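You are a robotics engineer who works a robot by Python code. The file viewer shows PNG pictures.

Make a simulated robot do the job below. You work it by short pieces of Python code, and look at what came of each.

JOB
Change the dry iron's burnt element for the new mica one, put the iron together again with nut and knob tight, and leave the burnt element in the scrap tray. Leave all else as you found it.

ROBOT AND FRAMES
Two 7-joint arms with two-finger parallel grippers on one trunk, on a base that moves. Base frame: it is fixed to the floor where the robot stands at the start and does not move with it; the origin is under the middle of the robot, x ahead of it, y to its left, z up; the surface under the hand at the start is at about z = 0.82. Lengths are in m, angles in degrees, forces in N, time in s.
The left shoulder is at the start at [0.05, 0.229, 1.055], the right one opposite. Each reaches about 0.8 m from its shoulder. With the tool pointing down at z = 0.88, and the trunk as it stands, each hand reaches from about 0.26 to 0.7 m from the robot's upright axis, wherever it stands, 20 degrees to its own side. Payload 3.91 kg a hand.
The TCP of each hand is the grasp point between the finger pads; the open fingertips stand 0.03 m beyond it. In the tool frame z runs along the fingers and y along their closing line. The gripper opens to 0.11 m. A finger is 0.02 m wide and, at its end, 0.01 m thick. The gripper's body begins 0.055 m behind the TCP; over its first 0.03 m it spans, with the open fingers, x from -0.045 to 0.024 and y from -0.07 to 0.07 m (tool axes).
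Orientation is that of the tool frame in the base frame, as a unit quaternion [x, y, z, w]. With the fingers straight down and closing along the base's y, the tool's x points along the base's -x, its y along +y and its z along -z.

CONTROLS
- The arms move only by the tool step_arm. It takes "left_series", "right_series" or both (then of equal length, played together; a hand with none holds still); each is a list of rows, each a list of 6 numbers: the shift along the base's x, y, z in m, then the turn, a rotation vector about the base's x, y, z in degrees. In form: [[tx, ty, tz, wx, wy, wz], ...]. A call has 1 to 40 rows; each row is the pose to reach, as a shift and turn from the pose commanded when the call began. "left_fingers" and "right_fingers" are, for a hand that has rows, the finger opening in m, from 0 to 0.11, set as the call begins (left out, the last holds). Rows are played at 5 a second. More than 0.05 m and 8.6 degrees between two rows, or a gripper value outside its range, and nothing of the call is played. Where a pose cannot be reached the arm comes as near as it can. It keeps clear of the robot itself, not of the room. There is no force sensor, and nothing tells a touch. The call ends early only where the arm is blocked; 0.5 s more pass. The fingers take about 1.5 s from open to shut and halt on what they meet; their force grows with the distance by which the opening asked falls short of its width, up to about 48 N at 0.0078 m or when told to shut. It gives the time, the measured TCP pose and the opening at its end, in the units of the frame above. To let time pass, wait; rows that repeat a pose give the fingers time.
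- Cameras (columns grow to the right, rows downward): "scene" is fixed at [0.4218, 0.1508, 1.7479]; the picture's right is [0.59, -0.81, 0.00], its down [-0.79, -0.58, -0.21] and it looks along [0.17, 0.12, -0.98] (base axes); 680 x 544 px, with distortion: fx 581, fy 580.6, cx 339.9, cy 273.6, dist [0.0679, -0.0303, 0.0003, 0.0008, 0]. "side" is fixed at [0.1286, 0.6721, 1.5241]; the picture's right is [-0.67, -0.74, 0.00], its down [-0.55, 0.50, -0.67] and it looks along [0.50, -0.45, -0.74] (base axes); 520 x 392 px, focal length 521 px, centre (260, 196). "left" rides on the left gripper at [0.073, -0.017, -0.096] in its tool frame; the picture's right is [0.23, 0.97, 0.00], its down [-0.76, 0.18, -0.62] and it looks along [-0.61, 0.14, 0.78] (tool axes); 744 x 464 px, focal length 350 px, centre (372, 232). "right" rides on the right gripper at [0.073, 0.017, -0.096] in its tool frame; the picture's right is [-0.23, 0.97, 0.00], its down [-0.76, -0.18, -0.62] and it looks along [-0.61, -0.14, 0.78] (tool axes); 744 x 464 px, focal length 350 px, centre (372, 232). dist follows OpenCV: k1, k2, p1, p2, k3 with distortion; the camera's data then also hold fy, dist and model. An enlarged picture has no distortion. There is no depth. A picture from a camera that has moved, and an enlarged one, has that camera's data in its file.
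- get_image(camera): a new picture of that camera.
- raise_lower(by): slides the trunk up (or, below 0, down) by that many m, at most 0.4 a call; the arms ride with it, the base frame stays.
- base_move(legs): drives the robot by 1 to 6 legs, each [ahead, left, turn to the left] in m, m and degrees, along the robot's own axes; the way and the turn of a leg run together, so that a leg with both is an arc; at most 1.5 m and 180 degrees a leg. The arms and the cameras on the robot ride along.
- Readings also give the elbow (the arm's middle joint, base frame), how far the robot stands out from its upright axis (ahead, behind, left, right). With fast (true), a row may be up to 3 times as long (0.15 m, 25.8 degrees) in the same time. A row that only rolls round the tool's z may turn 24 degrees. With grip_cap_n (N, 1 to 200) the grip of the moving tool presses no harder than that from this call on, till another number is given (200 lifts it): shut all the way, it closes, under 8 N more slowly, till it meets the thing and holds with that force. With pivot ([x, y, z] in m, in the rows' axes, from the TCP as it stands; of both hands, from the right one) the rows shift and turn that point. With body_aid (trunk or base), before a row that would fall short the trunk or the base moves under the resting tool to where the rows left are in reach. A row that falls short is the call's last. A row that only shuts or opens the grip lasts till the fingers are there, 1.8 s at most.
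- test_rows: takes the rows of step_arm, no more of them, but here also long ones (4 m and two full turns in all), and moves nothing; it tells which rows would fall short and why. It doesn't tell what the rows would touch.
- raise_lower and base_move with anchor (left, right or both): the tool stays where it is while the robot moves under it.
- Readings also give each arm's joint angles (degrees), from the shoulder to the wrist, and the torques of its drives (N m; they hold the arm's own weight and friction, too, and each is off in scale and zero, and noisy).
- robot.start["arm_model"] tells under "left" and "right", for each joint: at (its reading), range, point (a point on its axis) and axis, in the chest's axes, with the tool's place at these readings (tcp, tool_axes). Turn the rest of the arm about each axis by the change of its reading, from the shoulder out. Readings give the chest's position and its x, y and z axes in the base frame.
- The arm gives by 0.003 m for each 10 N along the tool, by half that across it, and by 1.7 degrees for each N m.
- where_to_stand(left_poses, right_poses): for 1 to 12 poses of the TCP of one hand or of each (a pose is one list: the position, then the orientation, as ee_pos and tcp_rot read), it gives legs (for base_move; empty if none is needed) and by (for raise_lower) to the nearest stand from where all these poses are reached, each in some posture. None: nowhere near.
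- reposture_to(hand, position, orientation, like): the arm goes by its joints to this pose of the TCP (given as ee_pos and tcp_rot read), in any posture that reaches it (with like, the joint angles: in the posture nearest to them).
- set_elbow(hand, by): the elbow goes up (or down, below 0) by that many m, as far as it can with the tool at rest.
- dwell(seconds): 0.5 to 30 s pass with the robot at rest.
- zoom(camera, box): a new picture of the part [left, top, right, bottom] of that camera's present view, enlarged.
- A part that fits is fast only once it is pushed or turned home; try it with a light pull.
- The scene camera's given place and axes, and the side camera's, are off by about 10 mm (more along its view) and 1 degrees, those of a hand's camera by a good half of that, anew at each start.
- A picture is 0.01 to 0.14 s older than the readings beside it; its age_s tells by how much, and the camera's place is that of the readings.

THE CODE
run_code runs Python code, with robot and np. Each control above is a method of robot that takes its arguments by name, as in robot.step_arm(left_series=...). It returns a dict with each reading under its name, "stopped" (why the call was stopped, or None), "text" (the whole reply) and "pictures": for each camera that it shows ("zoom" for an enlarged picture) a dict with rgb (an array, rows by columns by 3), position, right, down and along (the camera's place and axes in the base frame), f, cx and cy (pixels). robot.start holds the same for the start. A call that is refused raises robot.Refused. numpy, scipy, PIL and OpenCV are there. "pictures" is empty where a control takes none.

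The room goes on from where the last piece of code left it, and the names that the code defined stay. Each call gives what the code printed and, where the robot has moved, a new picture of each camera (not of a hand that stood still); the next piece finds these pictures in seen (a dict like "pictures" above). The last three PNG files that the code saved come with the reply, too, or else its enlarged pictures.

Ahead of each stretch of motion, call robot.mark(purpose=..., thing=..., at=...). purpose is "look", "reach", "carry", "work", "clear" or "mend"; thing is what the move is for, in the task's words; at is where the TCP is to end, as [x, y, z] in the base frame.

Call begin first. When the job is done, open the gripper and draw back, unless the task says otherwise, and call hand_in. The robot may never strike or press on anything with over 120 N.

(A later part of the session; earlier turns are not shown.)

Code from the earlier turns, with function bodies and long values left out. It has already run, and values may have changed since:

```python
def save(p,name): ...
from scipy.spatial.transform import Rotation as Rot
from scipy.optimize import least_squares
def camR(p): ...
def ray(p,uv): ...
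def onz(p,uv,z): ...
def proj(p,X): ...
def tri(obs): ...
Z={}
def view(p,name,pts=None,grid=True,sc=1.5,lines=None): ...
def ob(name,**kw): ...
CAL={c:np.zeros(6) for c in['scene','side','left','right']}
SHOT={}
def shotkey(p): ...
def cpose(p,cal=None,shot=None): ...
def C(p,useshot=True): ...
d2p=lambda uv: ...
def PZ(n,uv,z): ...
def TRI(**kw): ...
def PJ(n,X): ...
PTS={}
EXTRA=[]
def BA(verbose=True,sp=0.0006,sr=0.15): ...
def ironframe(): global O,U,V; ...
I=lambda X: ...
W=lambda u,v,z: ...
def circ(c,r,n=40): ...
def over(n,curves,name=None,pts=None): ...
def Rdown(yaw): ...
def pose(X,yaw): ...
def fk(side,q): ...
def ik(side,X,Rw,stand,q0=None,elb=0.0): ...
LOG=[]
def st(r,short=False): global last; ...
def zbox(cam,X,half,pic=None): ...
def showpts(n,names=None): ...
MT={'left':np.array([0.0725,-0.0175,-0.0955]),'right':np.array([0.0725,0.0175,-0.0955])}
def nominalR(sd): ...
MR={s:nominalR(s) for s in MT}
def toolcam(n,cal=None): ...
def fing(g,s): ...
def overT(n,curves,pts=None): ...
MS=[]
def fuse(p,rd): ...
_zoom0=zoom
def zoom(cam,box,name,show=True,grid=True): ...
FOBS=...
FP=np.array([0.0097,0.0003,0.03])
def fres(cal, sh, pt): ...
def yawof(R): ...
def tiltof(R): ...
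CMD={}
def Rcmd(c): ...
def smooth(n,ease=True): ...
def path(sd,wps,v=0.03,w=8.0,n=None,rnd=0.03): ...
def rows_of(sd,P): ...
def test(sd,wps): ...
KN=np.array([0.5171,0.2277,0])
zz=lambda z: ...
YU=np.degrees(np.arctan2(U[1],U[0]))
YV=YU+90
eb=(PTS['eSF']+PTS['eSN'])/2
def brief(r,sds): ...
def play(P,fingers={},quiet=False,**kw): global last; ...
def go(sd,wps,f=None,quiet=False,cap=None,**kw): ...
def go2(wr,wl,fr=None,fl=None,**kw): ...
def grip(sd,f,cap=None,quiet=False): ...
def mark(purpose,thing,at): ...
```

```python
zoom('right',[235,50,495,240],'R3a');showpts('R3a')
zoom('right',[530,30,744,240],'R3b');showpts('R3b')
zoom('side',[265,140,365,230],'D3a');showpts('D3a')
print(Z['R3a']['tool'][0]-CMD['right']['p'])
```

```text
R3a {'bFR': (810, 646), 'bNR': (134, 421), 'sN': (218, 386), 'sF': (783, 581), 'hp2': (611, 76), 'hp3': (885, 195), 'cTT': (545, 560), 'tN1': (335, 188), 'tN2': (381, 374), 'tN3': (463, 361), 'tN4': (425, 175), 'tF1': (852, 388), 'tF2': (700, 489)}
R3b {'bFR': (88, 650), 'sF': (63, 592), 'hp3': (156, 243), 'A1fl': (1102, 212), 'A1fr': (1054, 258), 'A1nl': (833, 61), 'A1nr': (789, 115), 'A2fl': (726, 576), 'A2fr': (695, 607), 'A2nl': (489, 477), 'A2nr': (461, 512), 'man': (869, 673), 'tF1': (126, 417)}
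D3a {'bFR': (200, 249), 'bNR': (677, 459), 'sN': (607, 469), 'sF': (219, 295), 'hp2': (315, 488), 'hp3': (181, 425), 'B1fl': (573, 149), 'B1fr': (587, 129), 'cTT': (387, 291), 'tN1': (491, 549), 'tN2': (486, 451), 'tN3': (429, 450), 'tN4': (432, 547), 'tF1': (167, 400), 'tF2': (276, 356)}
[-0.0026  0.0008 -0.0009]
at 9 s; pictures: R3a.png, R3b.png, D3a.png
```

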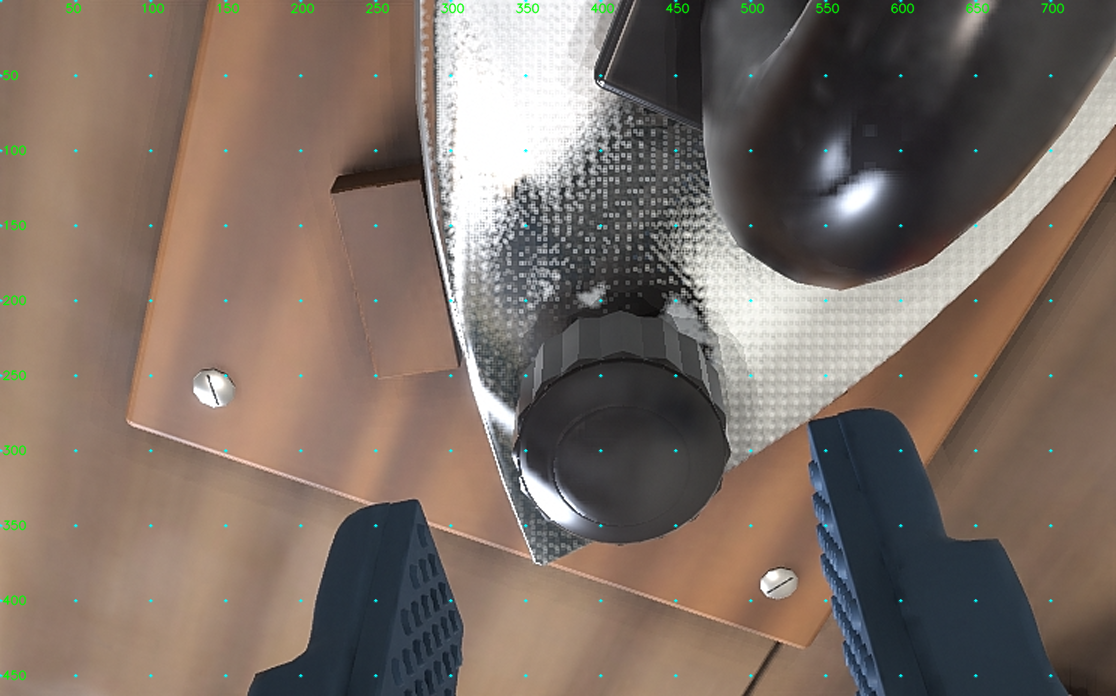

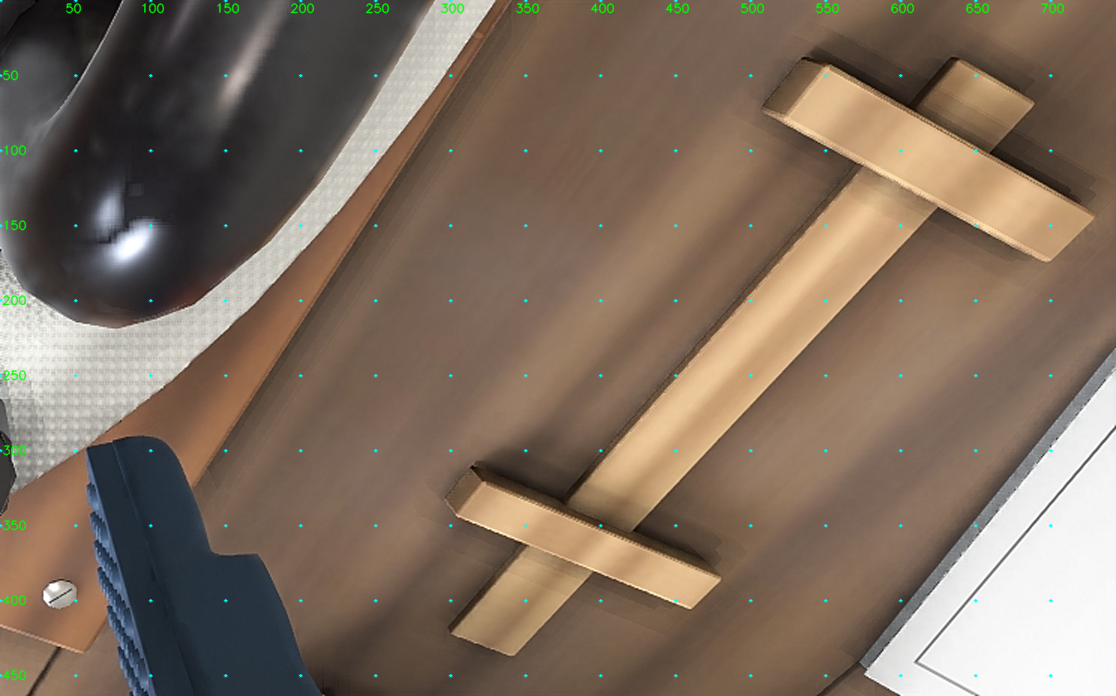

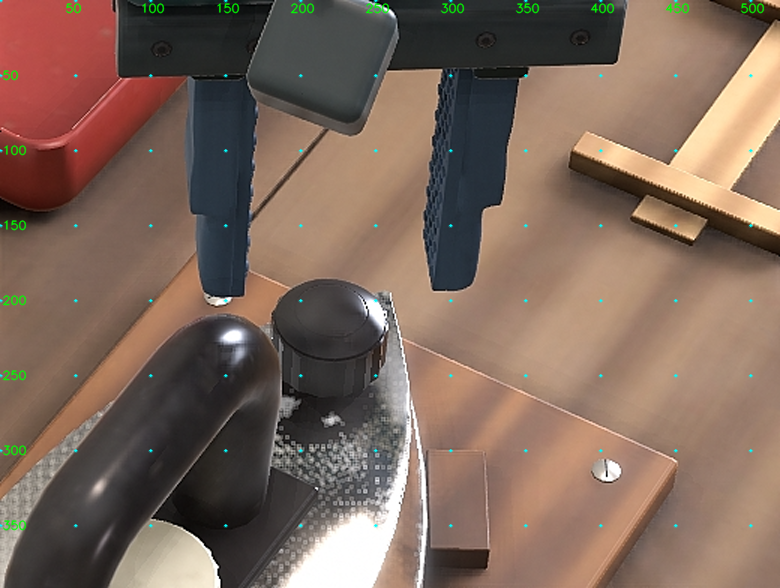

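```python
ob('bFR',R3a=(806,648));ob('bNR',R3a=(127,423),D3a=(677,461));ob('sN',R3a=(213,388),D3a=(606,470));ob('sF',R3a=(779,583));ob('hp2',R3a=(604,79),D3a=(316,489));ob('cTT',R3a=(539,564));ob('tN1',R3a=(331,191),D3a=(490,550));ob('tN2',R3a=(377,379),D3a=(486,451))
ob('A1fl',R3b=(1095,215));ob('A1fr',R3b=(1047,262));ob('A1nl',R3b=(826,66));ob('A1nr',R3b=(783,118));ob('A2fl',R3b=(721,579));ob('A2fr',R3b=(691,609));ob('A2nl',R3b=(485,479));ob('A2nr',R3b=(457,515))
ob('B1fl',D3a=(570,151));ob('B1fr',D3a=(586,131))
ob('knobtop',S0k=(459,431),R1a=(332,356),R3a=(621,466))
FOBS+=[('R3a',.044,-1,1,(417,499)),('R3a',.044,-1,-1,(464,628)),('R3a',.044,1,1,(807,422))]
s=BA(sp=0.0006,sr=0.1);ironframe();print(FP,fres(CAL,0,0))
def toolest(n):
    t,R=cpose(Z[n]);tc=toolcam(n);Rm=np.c_[tc['right'],tc['down'],tc['along']];Rt=R@Rm.T
    return t-Rt@tc['position'],Rot.from_matrix(Rt)
t,R=toolest('R3a');print('tool',t,yawof(R),tiltof(R),'cmd',CMD['right']['p'],'knob',PTS['knobtop'],I(PTS['knobtop']),PTS['cTN'])
```

```text
cost 62.13824901098508 566
scene [ 3.512   5.851  -4.8834] [-0.2166  0.1381  0.1208]
side [-2.1583 -2.0164  4.393 ] [ 0.1504 -0.1615  0.1565]
left [-1.2765  0.3265  1.4312] [ 0.3154  0.1026 -0.5949]
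right [-5.9154 -3.6183 -8.1979] [ 0.0504  0.1749 -0.3353]
('left', np.float64(0.2642), np.float64(0.4268), np.float64(1.2185)) [0.11 0.19 0.1 ] [ 0.03 -0.01 -0.02]
('left', np.float64(0.2686), np.float64(0.3387), np.float64(1.1589)) [ 0.04 -0.37 -0.16] [-0.07  0.03  0.02]
('left', np.float64(0.3499), np.float64(0.4654), np.float64(1.2197)) [ 0.02 -0.03  0.04] [0.   0.   0.01]
('right', np.float64(0.3382), np.float64(0.0834), np.float64(1.0965)) [-0.02  0.14 -0.16] [-0.    0.01 -0.03]
('right', np.float64(0.4339), np.float64(0.2243), np.float64(1.1561)) [-0.21 -0.03  0.47] [0.03 0.02 0.01]
('right', np.float64(0.4699), np.float64(0.2885), np.float64(1.0495)) [ 0.04  0.09 -0.09] [ 0.03 -0.    0.03]
('right', np.float64(0.5191), np.float64(0.2631), np.float64(1.1568)) [ 0.02  0.03 -0.17] [ 0.01 -0.02 -0.01]
D0a rms 1.09 worst bFR [-3.4 -0.4]
D0b rms 0.29 worst eT [ 0.2 -0.5]
D0c rms 0.54 worst A2nr [0.6 1. ]
D1a rms 0.75 worst nb3 [-1.3 -0.8]
D3a rms 0.38 worst B1fl [ 1.2 -0.3]
L0a rms 0.7 worst nb1 [-0.3  1.7]
L0b rms 0.48 worst bNR [-0.2 -1.1]
L1a rms 0.63 worst hp2 [ 0.2 -1.5]
L2a rms 0.36 worst A1nr [ 0.2 -0.9]
R0a rms 0.45 worst nb2 [-0.4  1. ]
R0b rms 0.42 worst B2nr [-0.7  0.5]
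R1a rms 0.57 worst bFL [ 1.2 -1.1]
R1b rms 0.5 worst B2fl [-0.4 -1.2]
R1c rms 0.67 worst A2nr [0.5 1.6]
R2a rms 0.59 worst A2nr [-0.1  1.5]
R2b rms 0.41 worst eN [-1.  -0.4]
R3a rms 0.34 worst bNR [0.7 0.1]
R3b rms 0.35 worst A1nl [ 0.2 -0.8]
S0a rms 0.71 worst nb2 [-2.1  0.4]
S0b rms 0.59 worst A2nl [-1.1  1.5]
S0c rms 0.4 worst B2nr [-0.7 -0. ]
S0d rms 0.35 worst eN [-0.8 -0.8]
S0k rms 1.01 worst knobtop [-0.1  2. ]
[0.0097 0.0007 0.03  ] [ 0.3868  0.2044 -0.3308  0.6508 -0.0731  0.1604 -0.021  -0.5475  0.1404 -0.0157 -0.0925 -0.0422 -0.0585 -0.2313  0.1944  0.2212  0.3001 -0.2322
 -0.1689  0.1215 -0.3688 -0.2678 -0.1766  0.7349  0.0082]
tool [0.5146 0.2286 0.954 ] -39.901504336133804 [ 0.1484 -0.0485] cmd [0.5171 0.2277 0.955 ] knob [0.5159 0.2272 0.9053] [ 0.1417 -0.0004  0.9053] [0.4393 0.3531 0.8832]
at 9 s; pictures: none, as the robot has not moved
```

```python
CMD['right']['p']=t.copy()
KN=np.r_[PTS['knobtop'][:2],0];ZK=0.9185
mark('reach','knob',KN+zz(ZK))
r=go('right',[(KN+zz(.94),-41),(KN+zz(ZK),-42)],f=.040,v=.012)
r=grip('right',0.0)
zoom('right',[290,130,490,290],'R4a');zoom('side',[275,160,345,220],'D4a')
mark('work','knob (unscrew)',KN+zz(ZK))
r=play({'right':[np.r_[KN+zz(ZK),y] for y in(-40,-37)]})
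```

```text
right t 9.8 pos [0.5171, 0.2246, 0.9212] err mm [ 1.2 -2.6  2.7] yaw -42.0 err 0.2 tilt [ 0.17 -0.19] gap 0.0401 
   q [93.3, 7.0, -93.1, 108.4, 92.2, -86.6, 167.4] tq [9.55, 0.9, 4.13, -0.35, -0.18, 0.18, 0.1] chest z 1.1118
right t 10.6 pos [0.5172, 0.2246, 0.9212] err mm [ 1.3 -2.6  2.7] yaw -42.0 err 0.3 tilt [ 0.17 -0.19] gap 0.0266 
   q [93.3, 7.1, -93.1, 108.4, 92.1, -86.6, 167.3] tq [10.08, 0.2, 4.38, -0.65, -0.09, 0.04, 0.14] chest z 1.1118
right t 11.3 pos [0.5173, 0.2247, 0.9212] err mm [ 1.4 -2.5  2.7] yaw -37.0 err -0.3 tilt [0.25 0.04] gap 0.0266 
   q [93.1, 7.1, -93.0, 108.4, 92.0, -86.7, 163.0] tq [9.49, 0.07, 5.03, -0.83, -0.04, 0.13, -0.03] chest z 1.1118
at 11 s; pictures: scene, right, side, R4a.png, D4a.png
```

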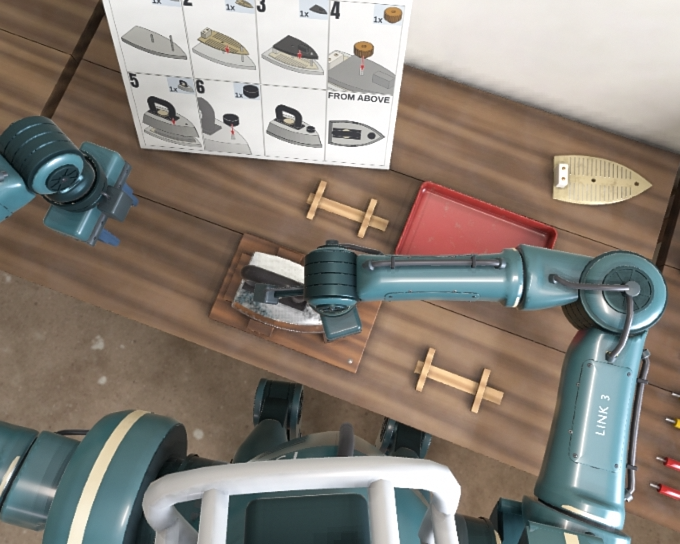

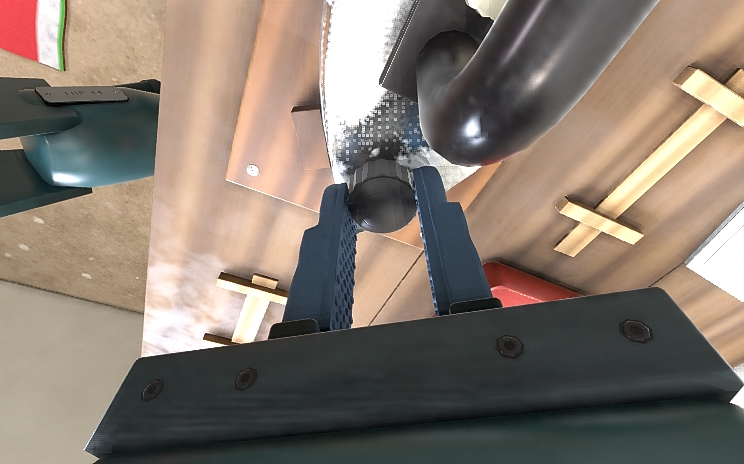

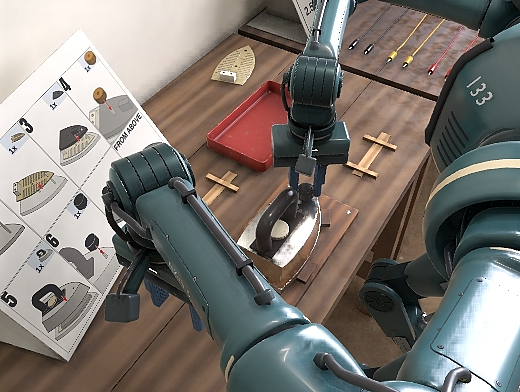

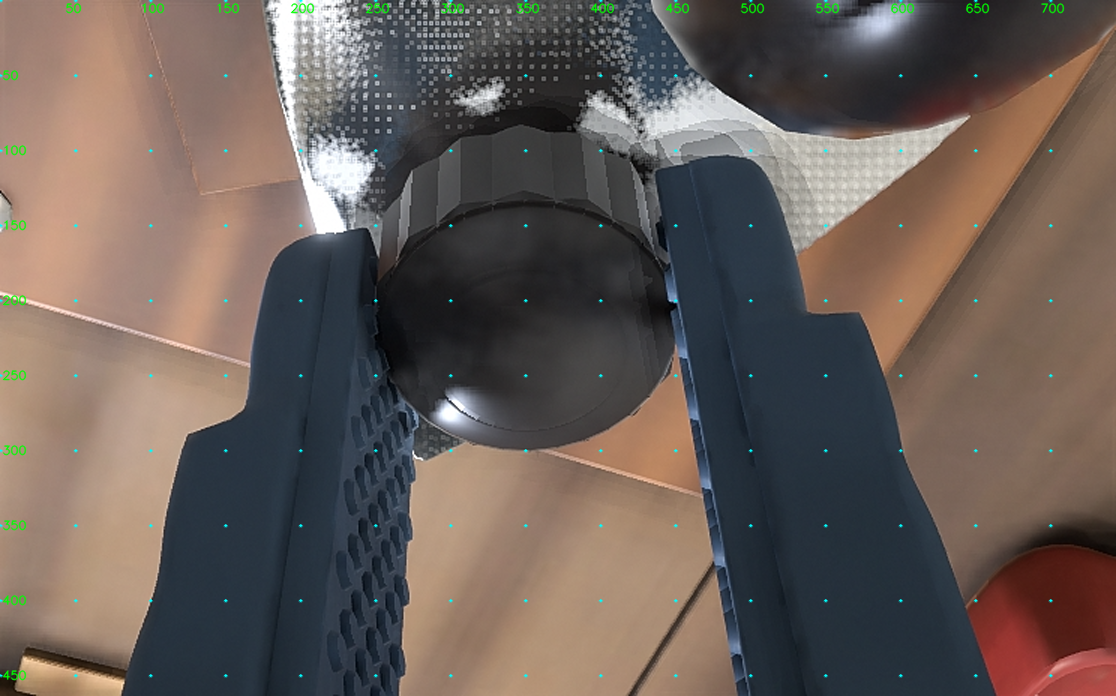

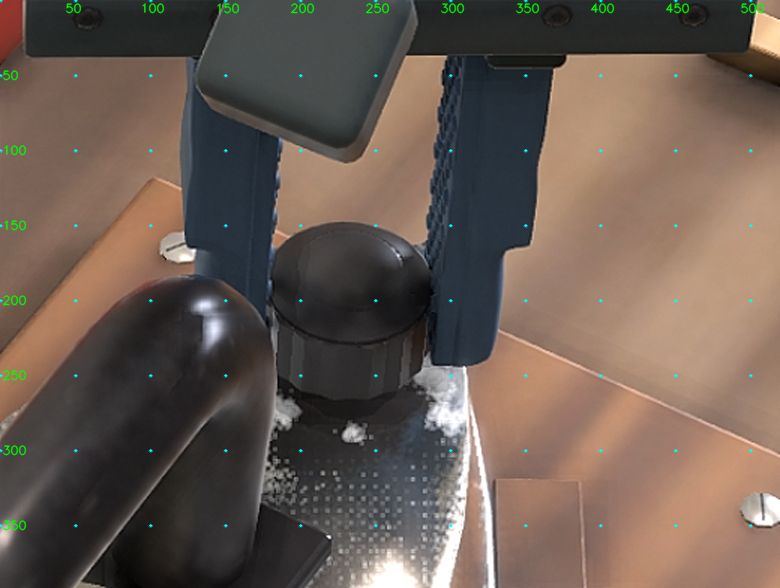

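```python
zoom('right',[215,40,475,260],'R5a');showpts('R5a')
zoom('right',[540,50,744,270],'R5b');showpts('R5b')
print(Z['R5a']['tool'][0]-CMD['right']['p'],Z['R5a']['raw'][0]-Z['R5a']['tool'][1].apply(MT['right'])-CMD['right']['p'])
for l in LOG[-5:]:
    ch=np.array(l['chest axes']).T
    print(l['right_ee_pos'],ch@fk('right',l['right_joint angles'])[0]+l['chest position'],l['chest position'],l['left_ee_pos'])
```

```text
R5a {'bFR': (837, 669), 'bNR': (185, 437), 'sN': (271, 407), 'sF': (815, 610), 'hp2': (681, 135), 'hp3': (958, 270), 'cTT': (589, 608), 'tN1': (392, 223), 'tN2': (433, 406), 'tN3': (514, 396), 'tN4': (482, 215), 'tF1': (894, 436), 'tF2': (741, 525), 'knobtop': (682, 533)}
R5b {'bFR': (133, 637), 'sF': (111, 578), 'hp3': (253, 238), 'A1nl': (965, 60), 'A1nr': (913, 115), 'A2fl': (797, 584), 'A2fr': (762, 614), 'A2nl': (563, 476), 'A2nr': (531, 511), 'man': (929, 683), 'tF1': (190, 405), 'tF2': (37, 493)}
[ 0.0016 -0.002   0.0027] [ 0.0017 -0.0015  0.0026]
[0.5936, 0.2772, 1.061] [0.5932 0.2765 1.061 ] [0.2458, 0.0463, 1.114] [0.4079, 0.5119, 1.125]
[0.5151, 0.2279, 0.9548] [0.5147 0.2293 0.9543] [0.2451, 0.0476, 1.1118] [0.4342, 0.5275, 0.9993]
[0.5171, 0.2246, 0.9212] [0.5171 0.226  0.9206] [0.2453, 0.0477, 1.1118] [0.4344, 0.5275, 0.9995]
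[0.5172, 0.2246, 0.9212] [0.5179 0.2259 0.9206] [0.2452, 0.0476, 1.1118] [0.4343, 0.5275, 0.9995]
[0.5173, 0.2247, 0.9212] [0.5176 0.2259 0.9202] [0.2452, 0.0476, 1.1118] [0.4343, 0.5275, 0.9995]
at 11 s; pictures: R5a.png, R5b.png
```

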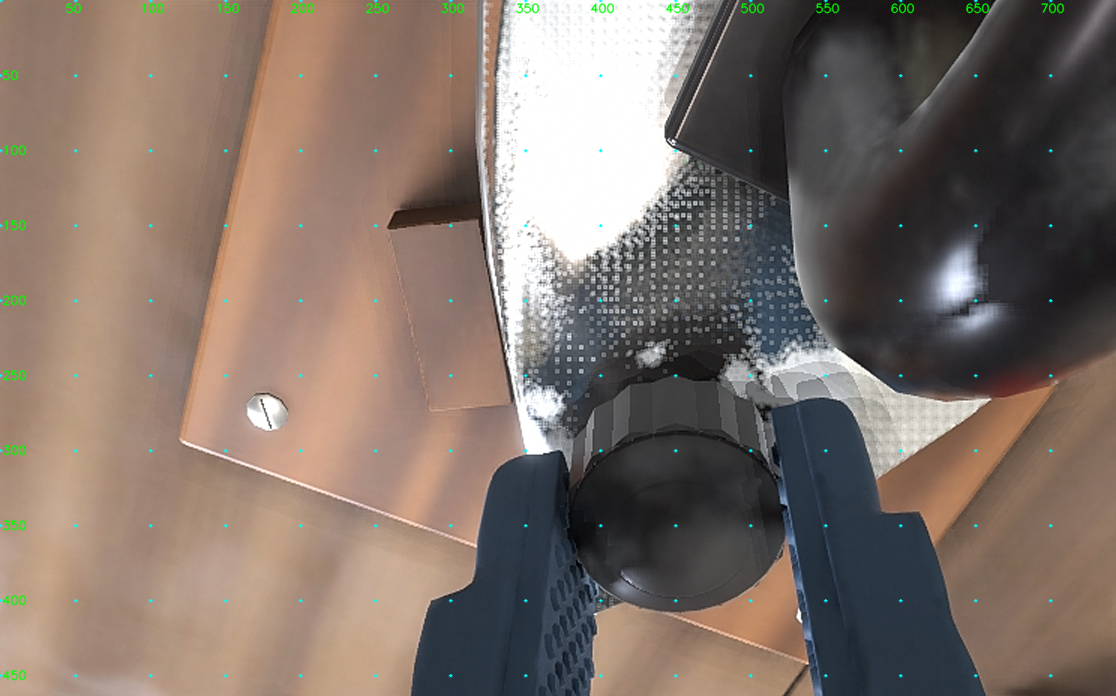

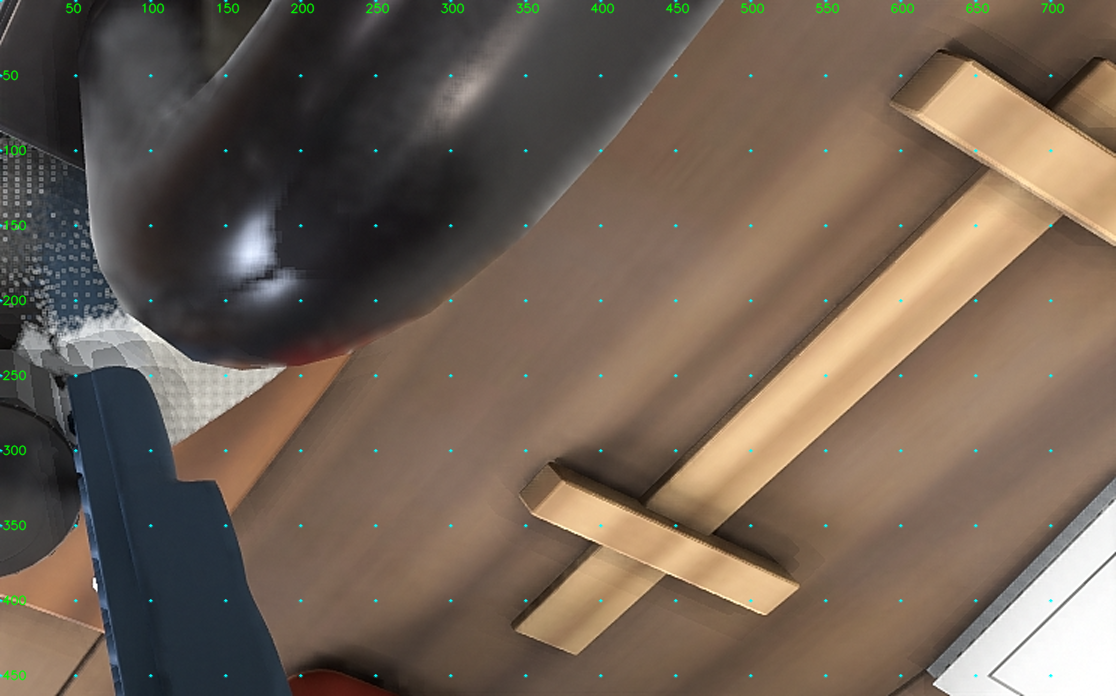

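```python
ob('bFR',R5a=(801,663)) if False else None
ob('bNR',R5a=(179,440));ob('sN',R5a=(267,412));ob('hp2',R5a=(675,139));ob('tN1',R5a=(387,228));ob('tN2',R5a=(429,411))
ob('A1nl',R5b=(973,64));ob('A1nr',R5b=(921,118));ob('A2fl',R5b=(800,586));ob('A2fr',R5b=(766,615));ob('A2nl',R5b=(566,478));ob('A2nr',R5b=(534,514))
FOBS+=[('R5a',.0266,-1,1,(563,451)),('R5a',.0266,1,1,(771,405))]
s=BA(sp=0.0007,sr=0.1);ironframe();print(FP,fres(CAL,0,0))
for n in('R3a','R5a'):
    t,R=toolest(n);print(n,'tool',t,yawof(R),tiltof(R))
print('cmd',CMD['right']['p'],'knob',PTS['knobtop'],PTS['cTN'])
```

```text
cost 70.56389853765683 598
scene [ 3.456   7.1733 -4.6746] [-0.1368  0.13    0.1287]
side [-1.6677 -2.7509  4.3149] [ 0.1307 -0.1813  0.1717]
left [-1.2858  0.3025  1.1197] [ 0.2888  0.1027 -0.6023]
right [-6.0221 -3.7481 -8.4925] [-0.0151  0.1901 -0.3054]
('left', np.float64(0.2642), np.float64(0.4268), np.float64(1.2185)) [0.17 0.12 0.19] [ 0.02 -0.01 -0.01]
('left', np.float64(0.2686), np.float64(0.3387), np.float64(1.1589)) [ 0.09 -0.48 -0.07] [-0.05  0.01  0.02]
('left', np.float64(0.3499), np.float64(0.4654), np.float64(1.2197)) [ 0.05 -0.14  0.07] [-0.01 -0.    0.01]
('right', np.float64(0.3382), np.float64(0.0834), np.float64(1.0965)) [-0.02  0.32 -0.12] [ 0.01  0.01 -0.01]
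('right', np.float64(0.4339), np.float64(0.2243), np.float64(1.1561)) [-0.32  0.03  0.7 ] [0.02 0.04 0.02]
('right', np.float64(0.4699), np.float64(0.2885), np.float64(1.0495)) [-0.08 -0.01  0.29] [0.04 0.01 0.05]
('right', np.float64(0.4701), np.float64(0.2831), np.float64(1.0164)) [ 0.23  0.22 -1.32] [-0.03 -0.02 -0.05]
('right', np.float64(0.5191), np.float64(0.2631), np.float64(1.1568)) [-0.13 -0.   -0.03] [ 0.01 -0.01  0.  ]
D0a rms 1.09 worst bFR [-3.4 -0.4]
D0b rms 0.3 worst eT [ 0.3 -0.6]
D0c rms 0.55 worst A2nl [-1.1  0.6]
D1a rms 0.75 worst nb3 [-1.3 -0.8]
D3a rms 0.36 worst B1fl [ 1.2 -0.3]
L0a rms 0.71 worst nb1 [-0.3  1.7]
L0b rms 0.53 worst bNR [-0.2 -1.3]
L1a rms 0.66 worst hp2 [ 0.1 -1.7]
L2a rms 0.35 worst A1nr [ 0.2 -0.8]
R0a rms 0.44 worst nb2 [-0.3  1. ]
R0b rms 0.4 worst B2nr [-0.7  0.5]
R1a rms 0.57 worst bFL [ 1.1 -1. ]
R1b rms 0.48 worst B2fl [-0.4 -1.2]
R1c rms 0.77 worst A2nr [0.6 1.7]
R2a rms 0.6 worst A2nr [-0.   1.5]
R2b rms 0.41 worst eN [-1.  -0.4]
R3a rms 0.36 worst hp2 [-0.2  0.9]
R3b rms 0.35 worst A1nr [0.2 0.7]
R5a rms 0.64 worst hp2 [ 1.4 -0.1]
R5b rms 0.81 worst A1nl [-0.6 -1.7]
S0a rms 0.71 worst nb2 [-2.   0.4]
S0b rms 0.58 worst A2nl [-1.1  1.5]
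S0c rms 0.4 worst B2nr [-0.8 -0.1]
S0d rms 0.35 worst eN [-0.8 -0.8]
S0k rms 0.96 worst knobtop [-0.   1.9]
[0.0097 0.0008 0.03  ] [ 0.5393  0.1538 -0.0832  0.6484  0.1005 -0.0511  0.1378 -0.695   0.2403 -0.0872  0.0096 -0.0309 -0.0722 -0.2921  0.1129  0.2269  0.2271 -0.285
 -0.1785  0.1182  0.046  -0.4818 -0.7231 -0.7587 -0.5643  1.6691 -0.1065  0.9074  0.0296]
R3a tool [0.5145 0.2286 0.9544] -39.88682692765646 [ 0.1394 -0.0345]
R5a tool [0.5177 0.2253 0.9199] -37.41051395713418 [ 0.2581 -0.0385]
cmd [0.5159 0.2272 0.9185] knob [0.5156 0.2272 0.9059] [0.4391 0.353  0.8839]
at 11 s; pictures: none, as the robot has not moved
```

```python
KN=np.r_[PTS['knobtop'][:2],0]
CMD['right']['p']=t.copy()
def orbit(sd,axis,yaw1,dz=0,step=8.4):
    c=CMD[sd];d=yaw1-c['yaw'];n=int(np.ceil(abs(d)/step));P=[]
    off=c['p']-np.r_[axis[:2],c['p'][2]]
    for s in np.arange(1,n+1)/n:
        P.append(np.r_[np.r_[axis[:2],c['p'][2]+dz*s]+Rot.from_euler('z',d*s,degrees=True).apply(off),c['yaw']+d*s])
    return P
KTURN=5
mark('work','knob (unscrew)',KN+zz(.921))
P=orbit('right',KN,285,dz=.001);print(len(P))
r=play({'right':P});KTURN+=322
zoom('right',[290,130,490,290],'R6a');zoom('side',[275,160,345,220],'D6a')
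```

```text
39
right t 19.6 pos [0.5171, 0.2251, 0.9212] err mm [1.1 0.6 0.3] yaw 285.0 err 0.4 tilt [-0.32 -0.04] gap 0.0266 
   q [92.0, 7.3, -92.1, 108.4, 91.5, -87.5, -159.9] tq [10.56, -0.64, 5.7, -1.99, -0.73, 0.68, 0.1] chest z 1.1137
at 20 s; pictures: scene, right, side, R6a.png, D6a.png
```

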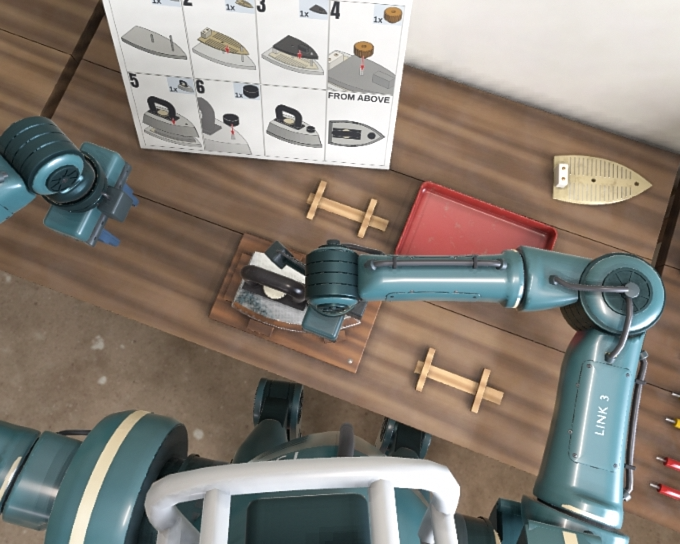

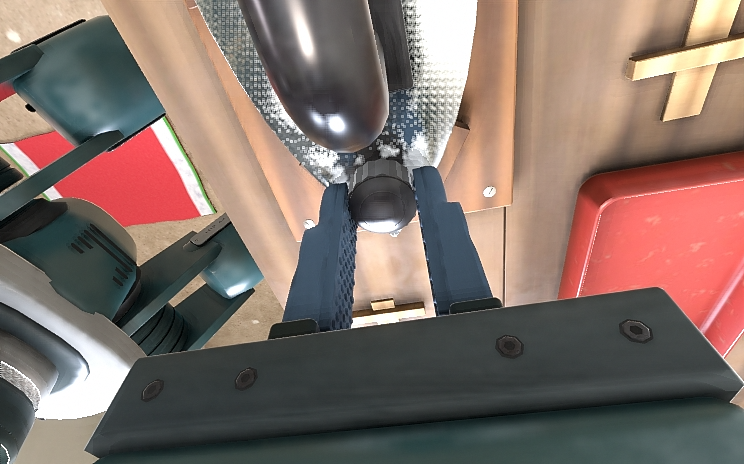

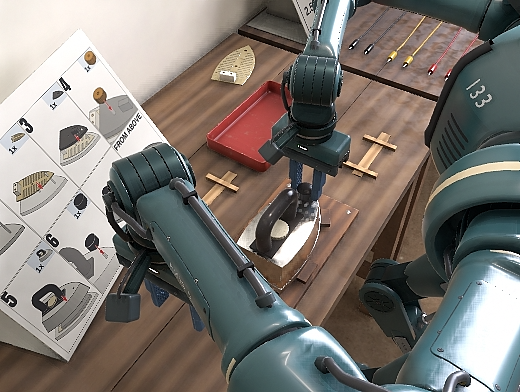

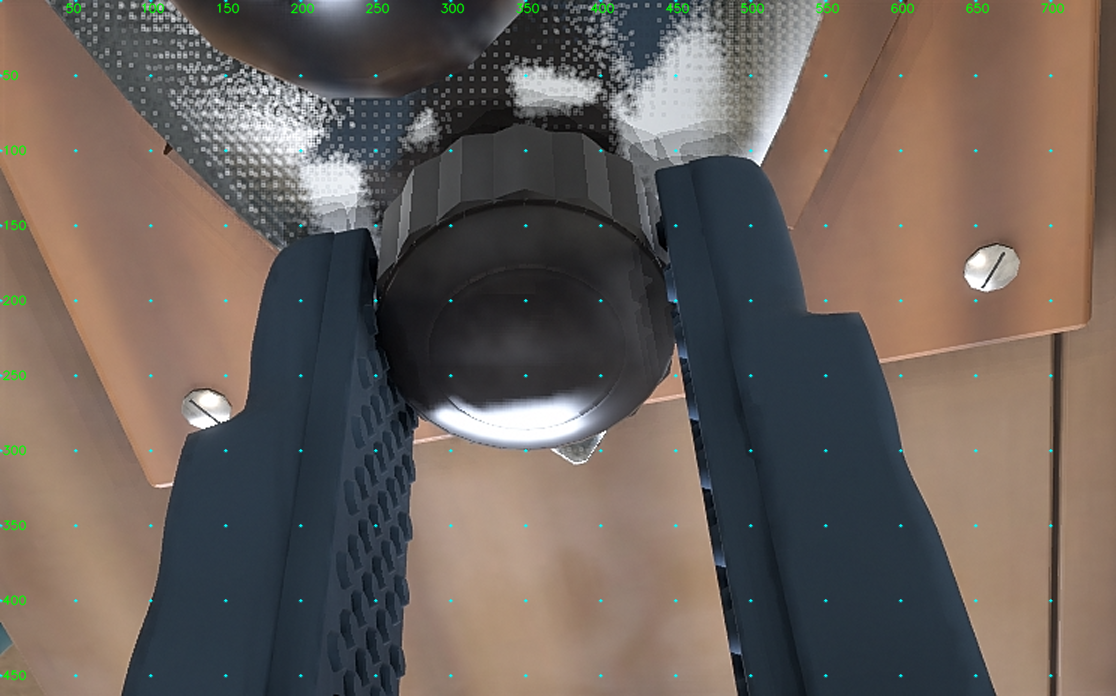

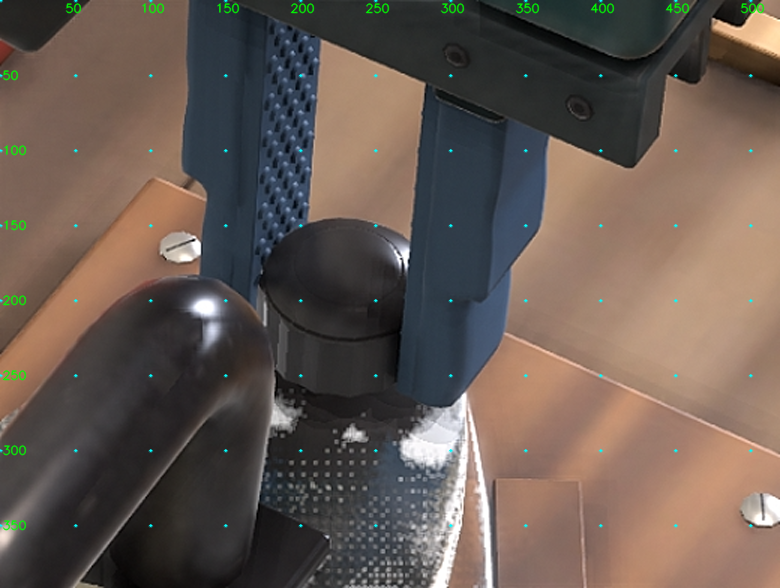

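```python
def locate(obs,sp=0.001,sr=0.15,verbose=True):
    """obs: {img:{landmark:uv}} all from one shot. solves the shot pose"""
    k=shotkey(Z[list(obs)[0]])
    def f(e):
        r=[e[:3]/sp,e[3:]/np.radians(sr)]
        for n,o in obs.items():
            p=Z[n];t,R=cpose(p,shot={k:e});c=(np.array([PTS[m] for m in o])-t)@R
            d=c[:,:2]/c[:,2:]*p['f']+[p['cx'],p['cy']]-np.array([d2p(u) for u in o.values()])
            r.append((d/np.hypot(.9,.0002*p['f']/c[:,2:])).ravel())
        return np.concatenate(r)
    s=least_squares(f,np.zeros(6),x_scale=.001);SHOT[k]=s.x
    for n,o in obs.items():
        for m,u in o.items(): ob(m,**{n:u})
    t,R=toolest(list(obs)[0])
    if verbose: print('tool',t,'yaw %.2f'%yawof(R),tiltof(R),'res',np.round(s.fun[6:],1),'vs cmd',np.round((t-CMD[Z[list(obs)[0]]['cam']]['p'])*1000,1))
    return t,R
t,R=locate({'R6a':{'sN':(206,408),'sF':(991,267),'bFR':(1090,324),'bNR':(152,487),'cTT':(582,464)}})
kz=PTS['knobtop'][2]+.001
kk=R.inv().apply(PZ('R6a',(526,347),kz)-t);print('knob in tool',kk,PZ('R6a',(526,347),kz))
```

```text
tool [0.5167 0.2246 0.9208] yaw -74.48 [-0.1724 -0.0189] res [ 0.   0.6  0.8  0.2 -0.4 -0.5  1.4 -0.4 -1.7  0.2] vs cmd [ 0.6  0.2 -0.1]
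knob in tool [0.0035 0.     0.0139] [0.5157 0.228  0.9069]
at 20 s; pictures: none, as the robot has not moved
```

```python
CMD['right']['p']=t.copy()
def roll(sd,yaw1,p=None,step=23.5,lead=0):
    c=CMD[sd];P=[];y0=c['yaw'];sg=np.sign(yaw1-y0);q=c['p'] if p is None else np.array(p)
    for i in range(lead): P.append(np.r_[c['p'],y0])
    if p is not None: y0+=sg*8;P.append(np.r_[q,y0])
    n=int(np.ceil(abs(yaw1-y0)/step))
    return P+[np.r_[q,y0+(yaw1-y0)*s] for s in np.arange(1,n+1)/n]
mark('work','knob (unscrew)',KN+zz(.9195))
grip('right',.038,quiet=True)
r=play({'right':roll('right',-43,KN+zz(.9195))})
zoom('right',[215,40,500,260],'R7a');showpts('R7a');zoom('side',[275,160,345,220],'D7a')
```

```text
right t 23.7 pos [0.516, 0.2283, 0.9189] err mm [ 0.4  1.1 -0.6] yaw -43.0 err -0.1 tilt [-0.13 -0.32] gap 0.0378 
   q [91.4, 6.5, -92.9, 107.8, 90.7, -87.2, 168.7] tq [10.16, 0.78, 4.47, 0.19, -0.14, 0.04, 0.09] chest z 1.1175
R7a {'bFR': (840, 671), 'bNR': (177, 494), 'sN': (255, 460), 'sF': (811, 614), 'hp2': (601, 172), 'hp3': (897, 277), 'cTT': (568, 637), 'tN1': (350, 274), 'tN2': (408, 446), 'tN3': (487, 429), 'tN4': (437, 257), 'tF1': (871, 436), 'tF2': (725, 537), 'knobtop': (640, 563)}
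at 24 s; pictures: scene, right, side, R7a.png, D7a.png
```

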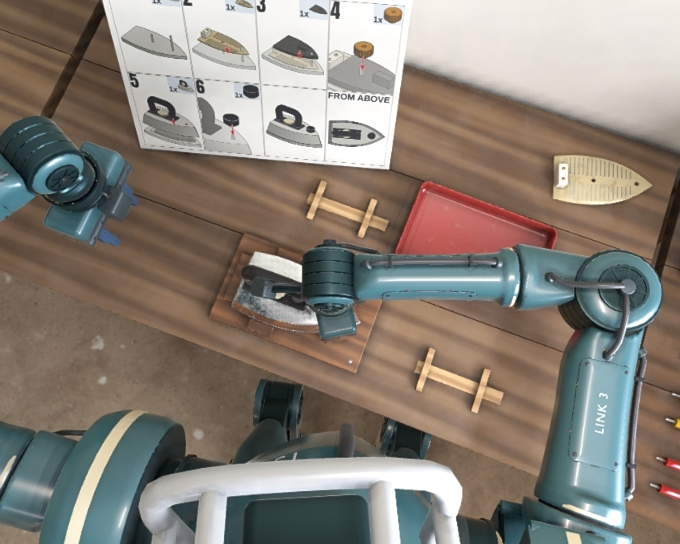

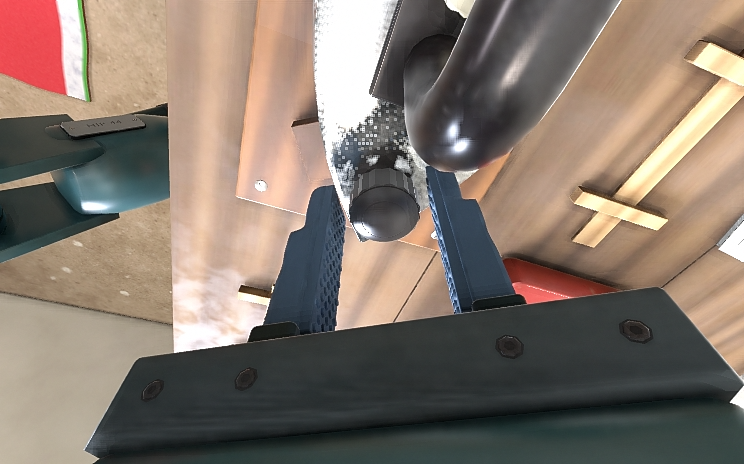

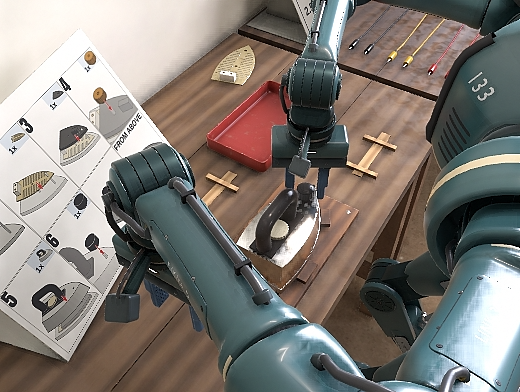

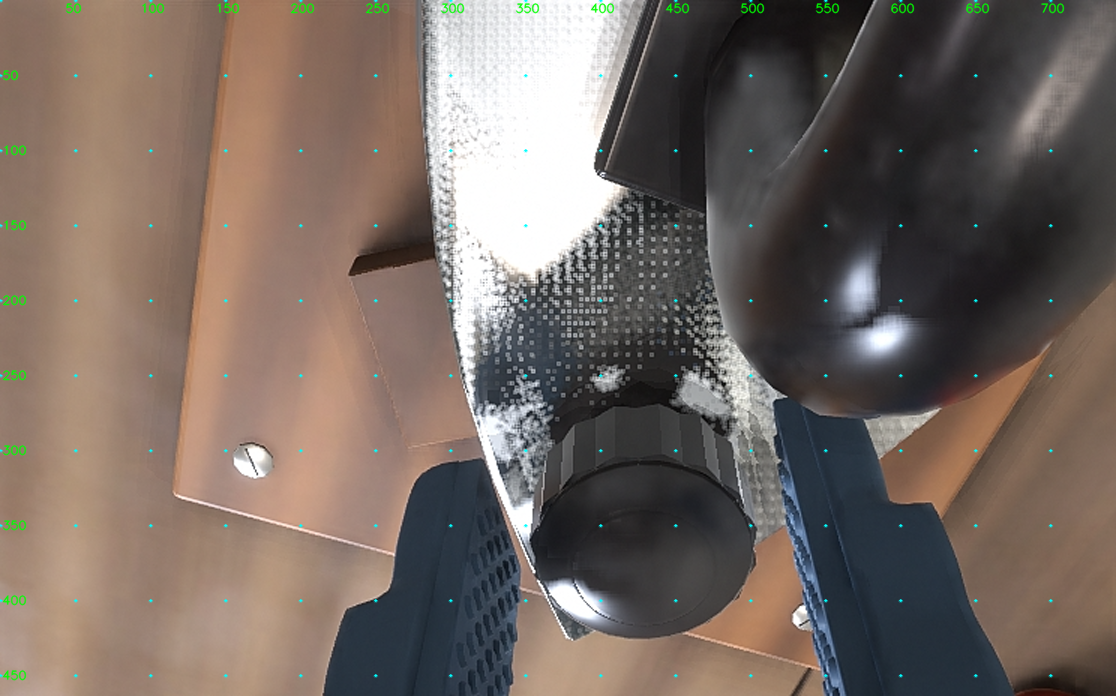

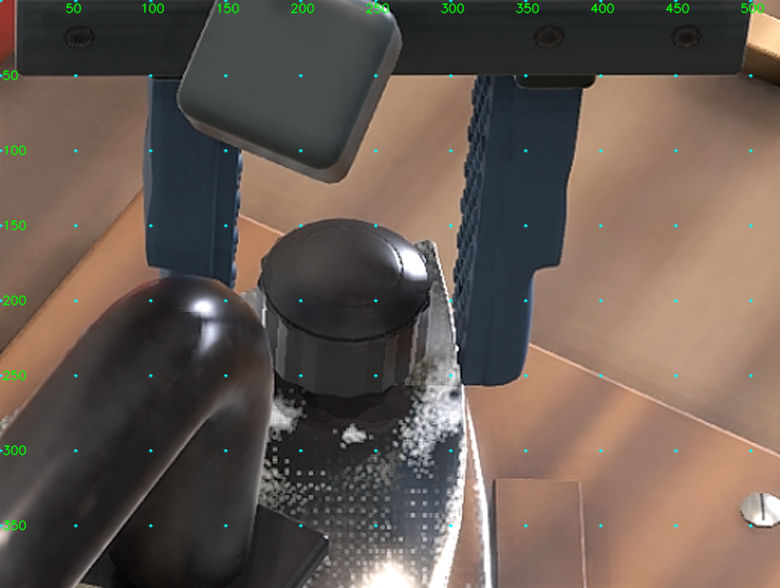

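```python
t,R=locate({'R7a':{'sN':(253,460),'bNR':(173,495),'hp2':(601,175),'tN1':(350,275),'tN2':(408,447)}})
print('knob in tool',R.inv().apply(PZ('R7a',(644,567),kz)-t))
grip('right',0,quiet=True)
r=play({'right':roll('right',291,CMD['right']['p']+zz(.0025),step=18)});KTURN+=334
zoom('right',[290,130,490,290],'R8a');zoom('side',[275,160,345,220],'D8a')
```

```text
tool [0.5157 0.228  0.9191] yaw -43.00 [-0.0489 -0.2787] res [ 0.2  0.3  1.4 -0.  -0.1 -0.5 -0.7 -0.  -0.6  0.3] vs cmd [ 0.1  0.8 -0.4]
knob in tool [-0.0001  0.0001  0.0122]
right t 29.0 pos [0.5169, 0.2274, 0.92] err mm [ 1.3  0.2 -2. ] yaw 291.0 err 0.2 tilt [-0.03 -0.25] gap 0.0267 
   q [89.2, 6.5, -92.4, 107.7, 88.7, -88.1, -165.5] tq [10.4, -1.79, 6.64, -0.61, -0.44, 0.73, 0.05] chest z 1.1264
at 29 s; pictures: scene, right, side, R8a.png, D8a.png
```

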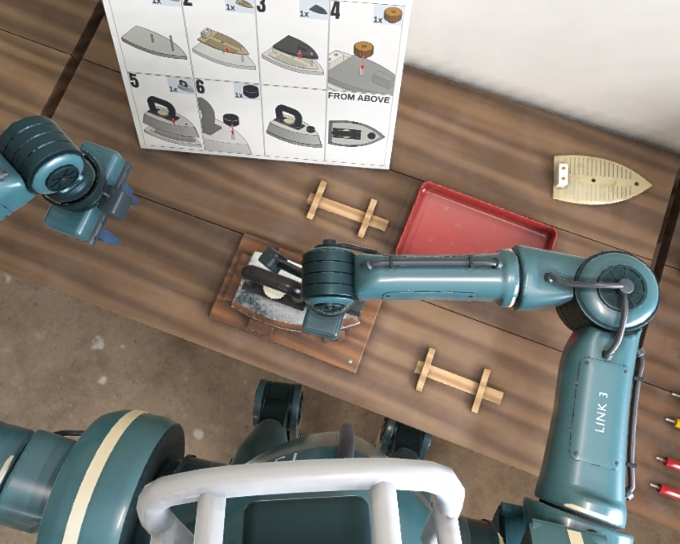

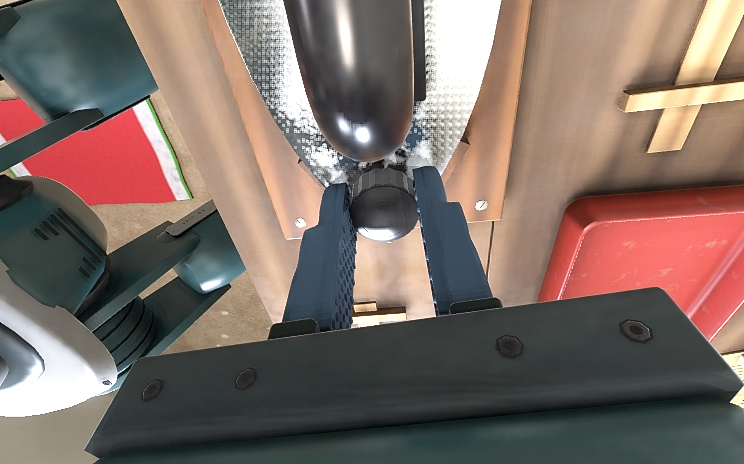

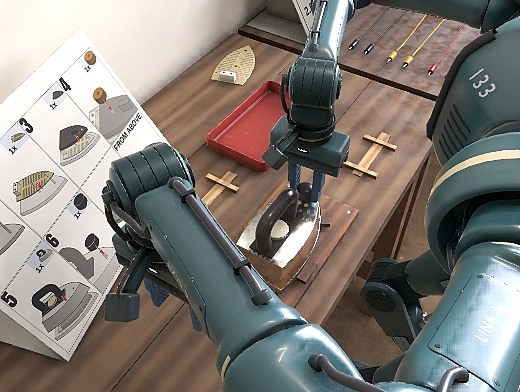

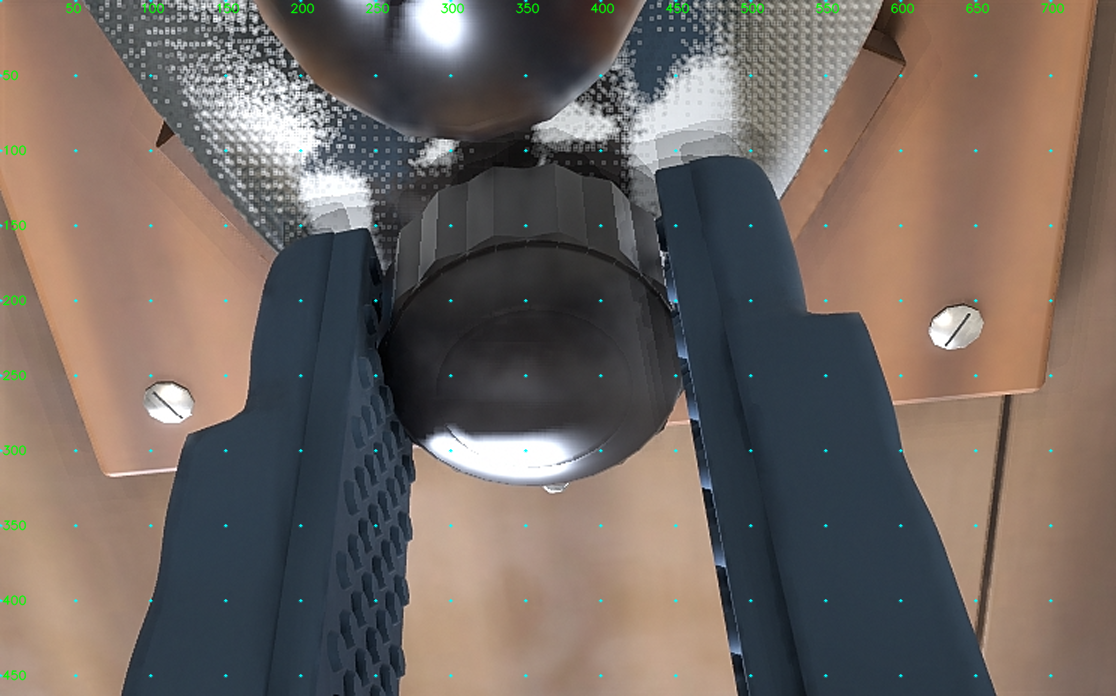

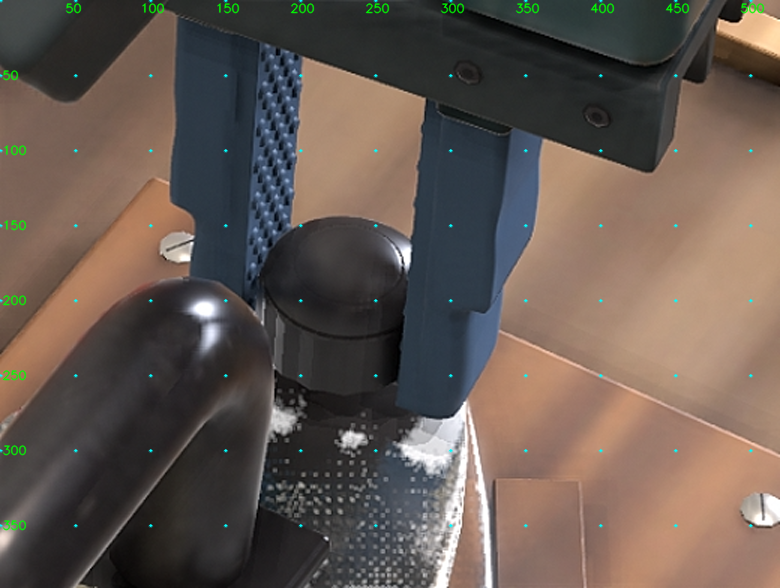

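```python
def backswing(axis,z,yaw,gap):
    grip('right',gap,quiet=True)
    play({'right':roll('right',yaw,np.r_[axis[:2],z])},quiet=True)
backswing(KN,.9205,-43,.038)
r=grip('right',0)
r=play({'right':roll('right',291,CMD['right']['p']+zz(.0028),step=18)});KTURN+=334
zoom('side',[275,160,345,220],'D9a')
```

```text
right t 33.9 pos [0.5157, 0.228, 0.9186] err mm [ 0.1  0.8 -1.9] yaw -43.0 err -0.2 tilt [-0.13 -0.32] gap 0.027 
   q [84.0, 6.6, -87.7, 107.7, 85.1, -93.4, 168.5] tq [9.79, -0.56, 4.39, 0.27, -0.32, 0.14, 0.15] chest z 1.1257
right t 38.5 pos [0.5164, 0.2285, 0.9212] err mm [ 0.8  1.3 -2.1] yaw 291.0 err 0.1 tilt [0. 0.] gap 0.0269 
   q [88.3, 6.6, -92.0, 108.0, 87.6, -88.5, -165.3] tq [11.28, -0.8, 6.12, -0.09, -0.01, 0.06, 0.06] chest z 1.1293
at 38 s; pictures: scene, side, D9a.png
```

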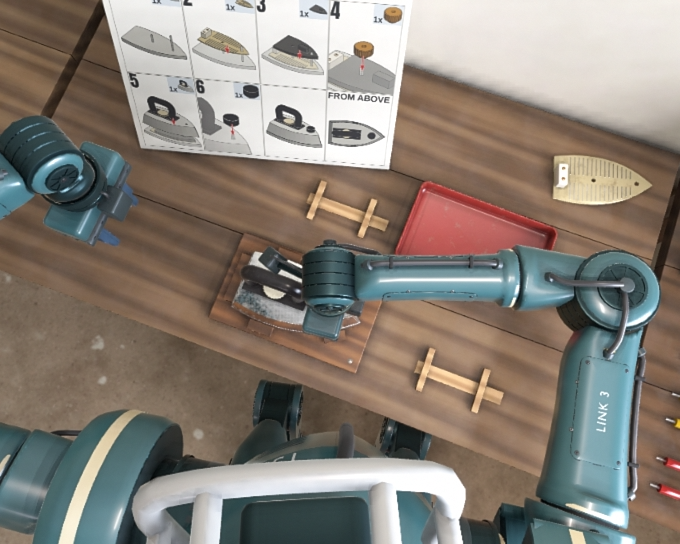

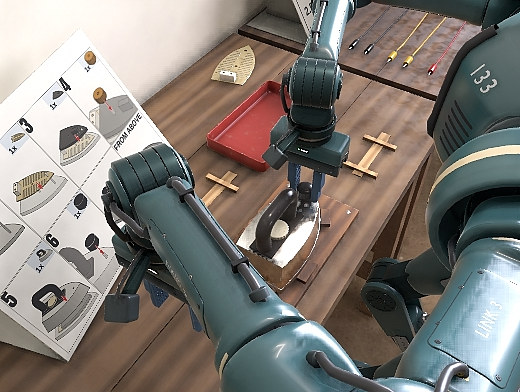

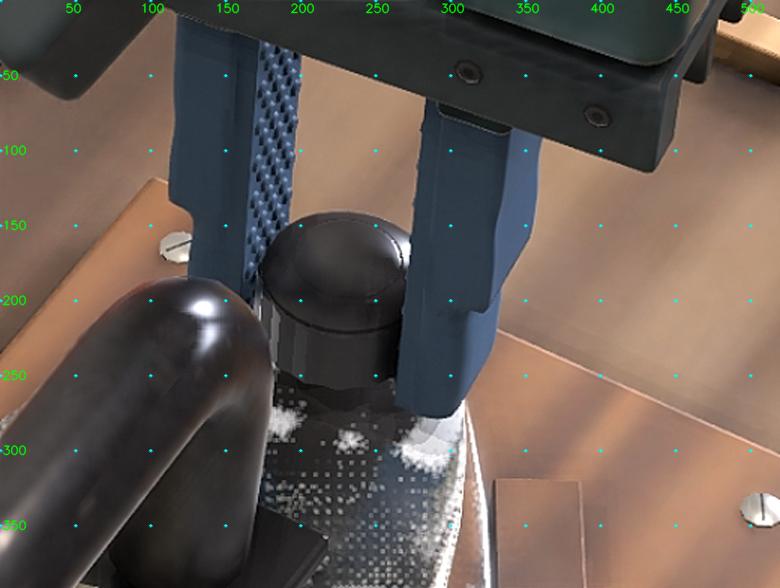

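```python
r=go('right',[(CMD['right']['p']+zz(.003),291)])
zoom('side',[275,160,345,220],'D9b')
```

```text
right t 39.1 pos [0.5167, 0.2289, 0.9209] err mm [ 1.1  1.7 -5.4] yaw 291.0 err 0.0 tilt [ 0.12 -0.22] gap 0.0269 
   q [88.5, 6.4, -91.9, 107.7, 87.9, -88.8, -165.3] tq [12.93, -0.21, 7.09, -0.11, -0.13, -0.16, 0.12] chest z 1.1292
at 39 s; pictures: scene, side, D9b.png
```

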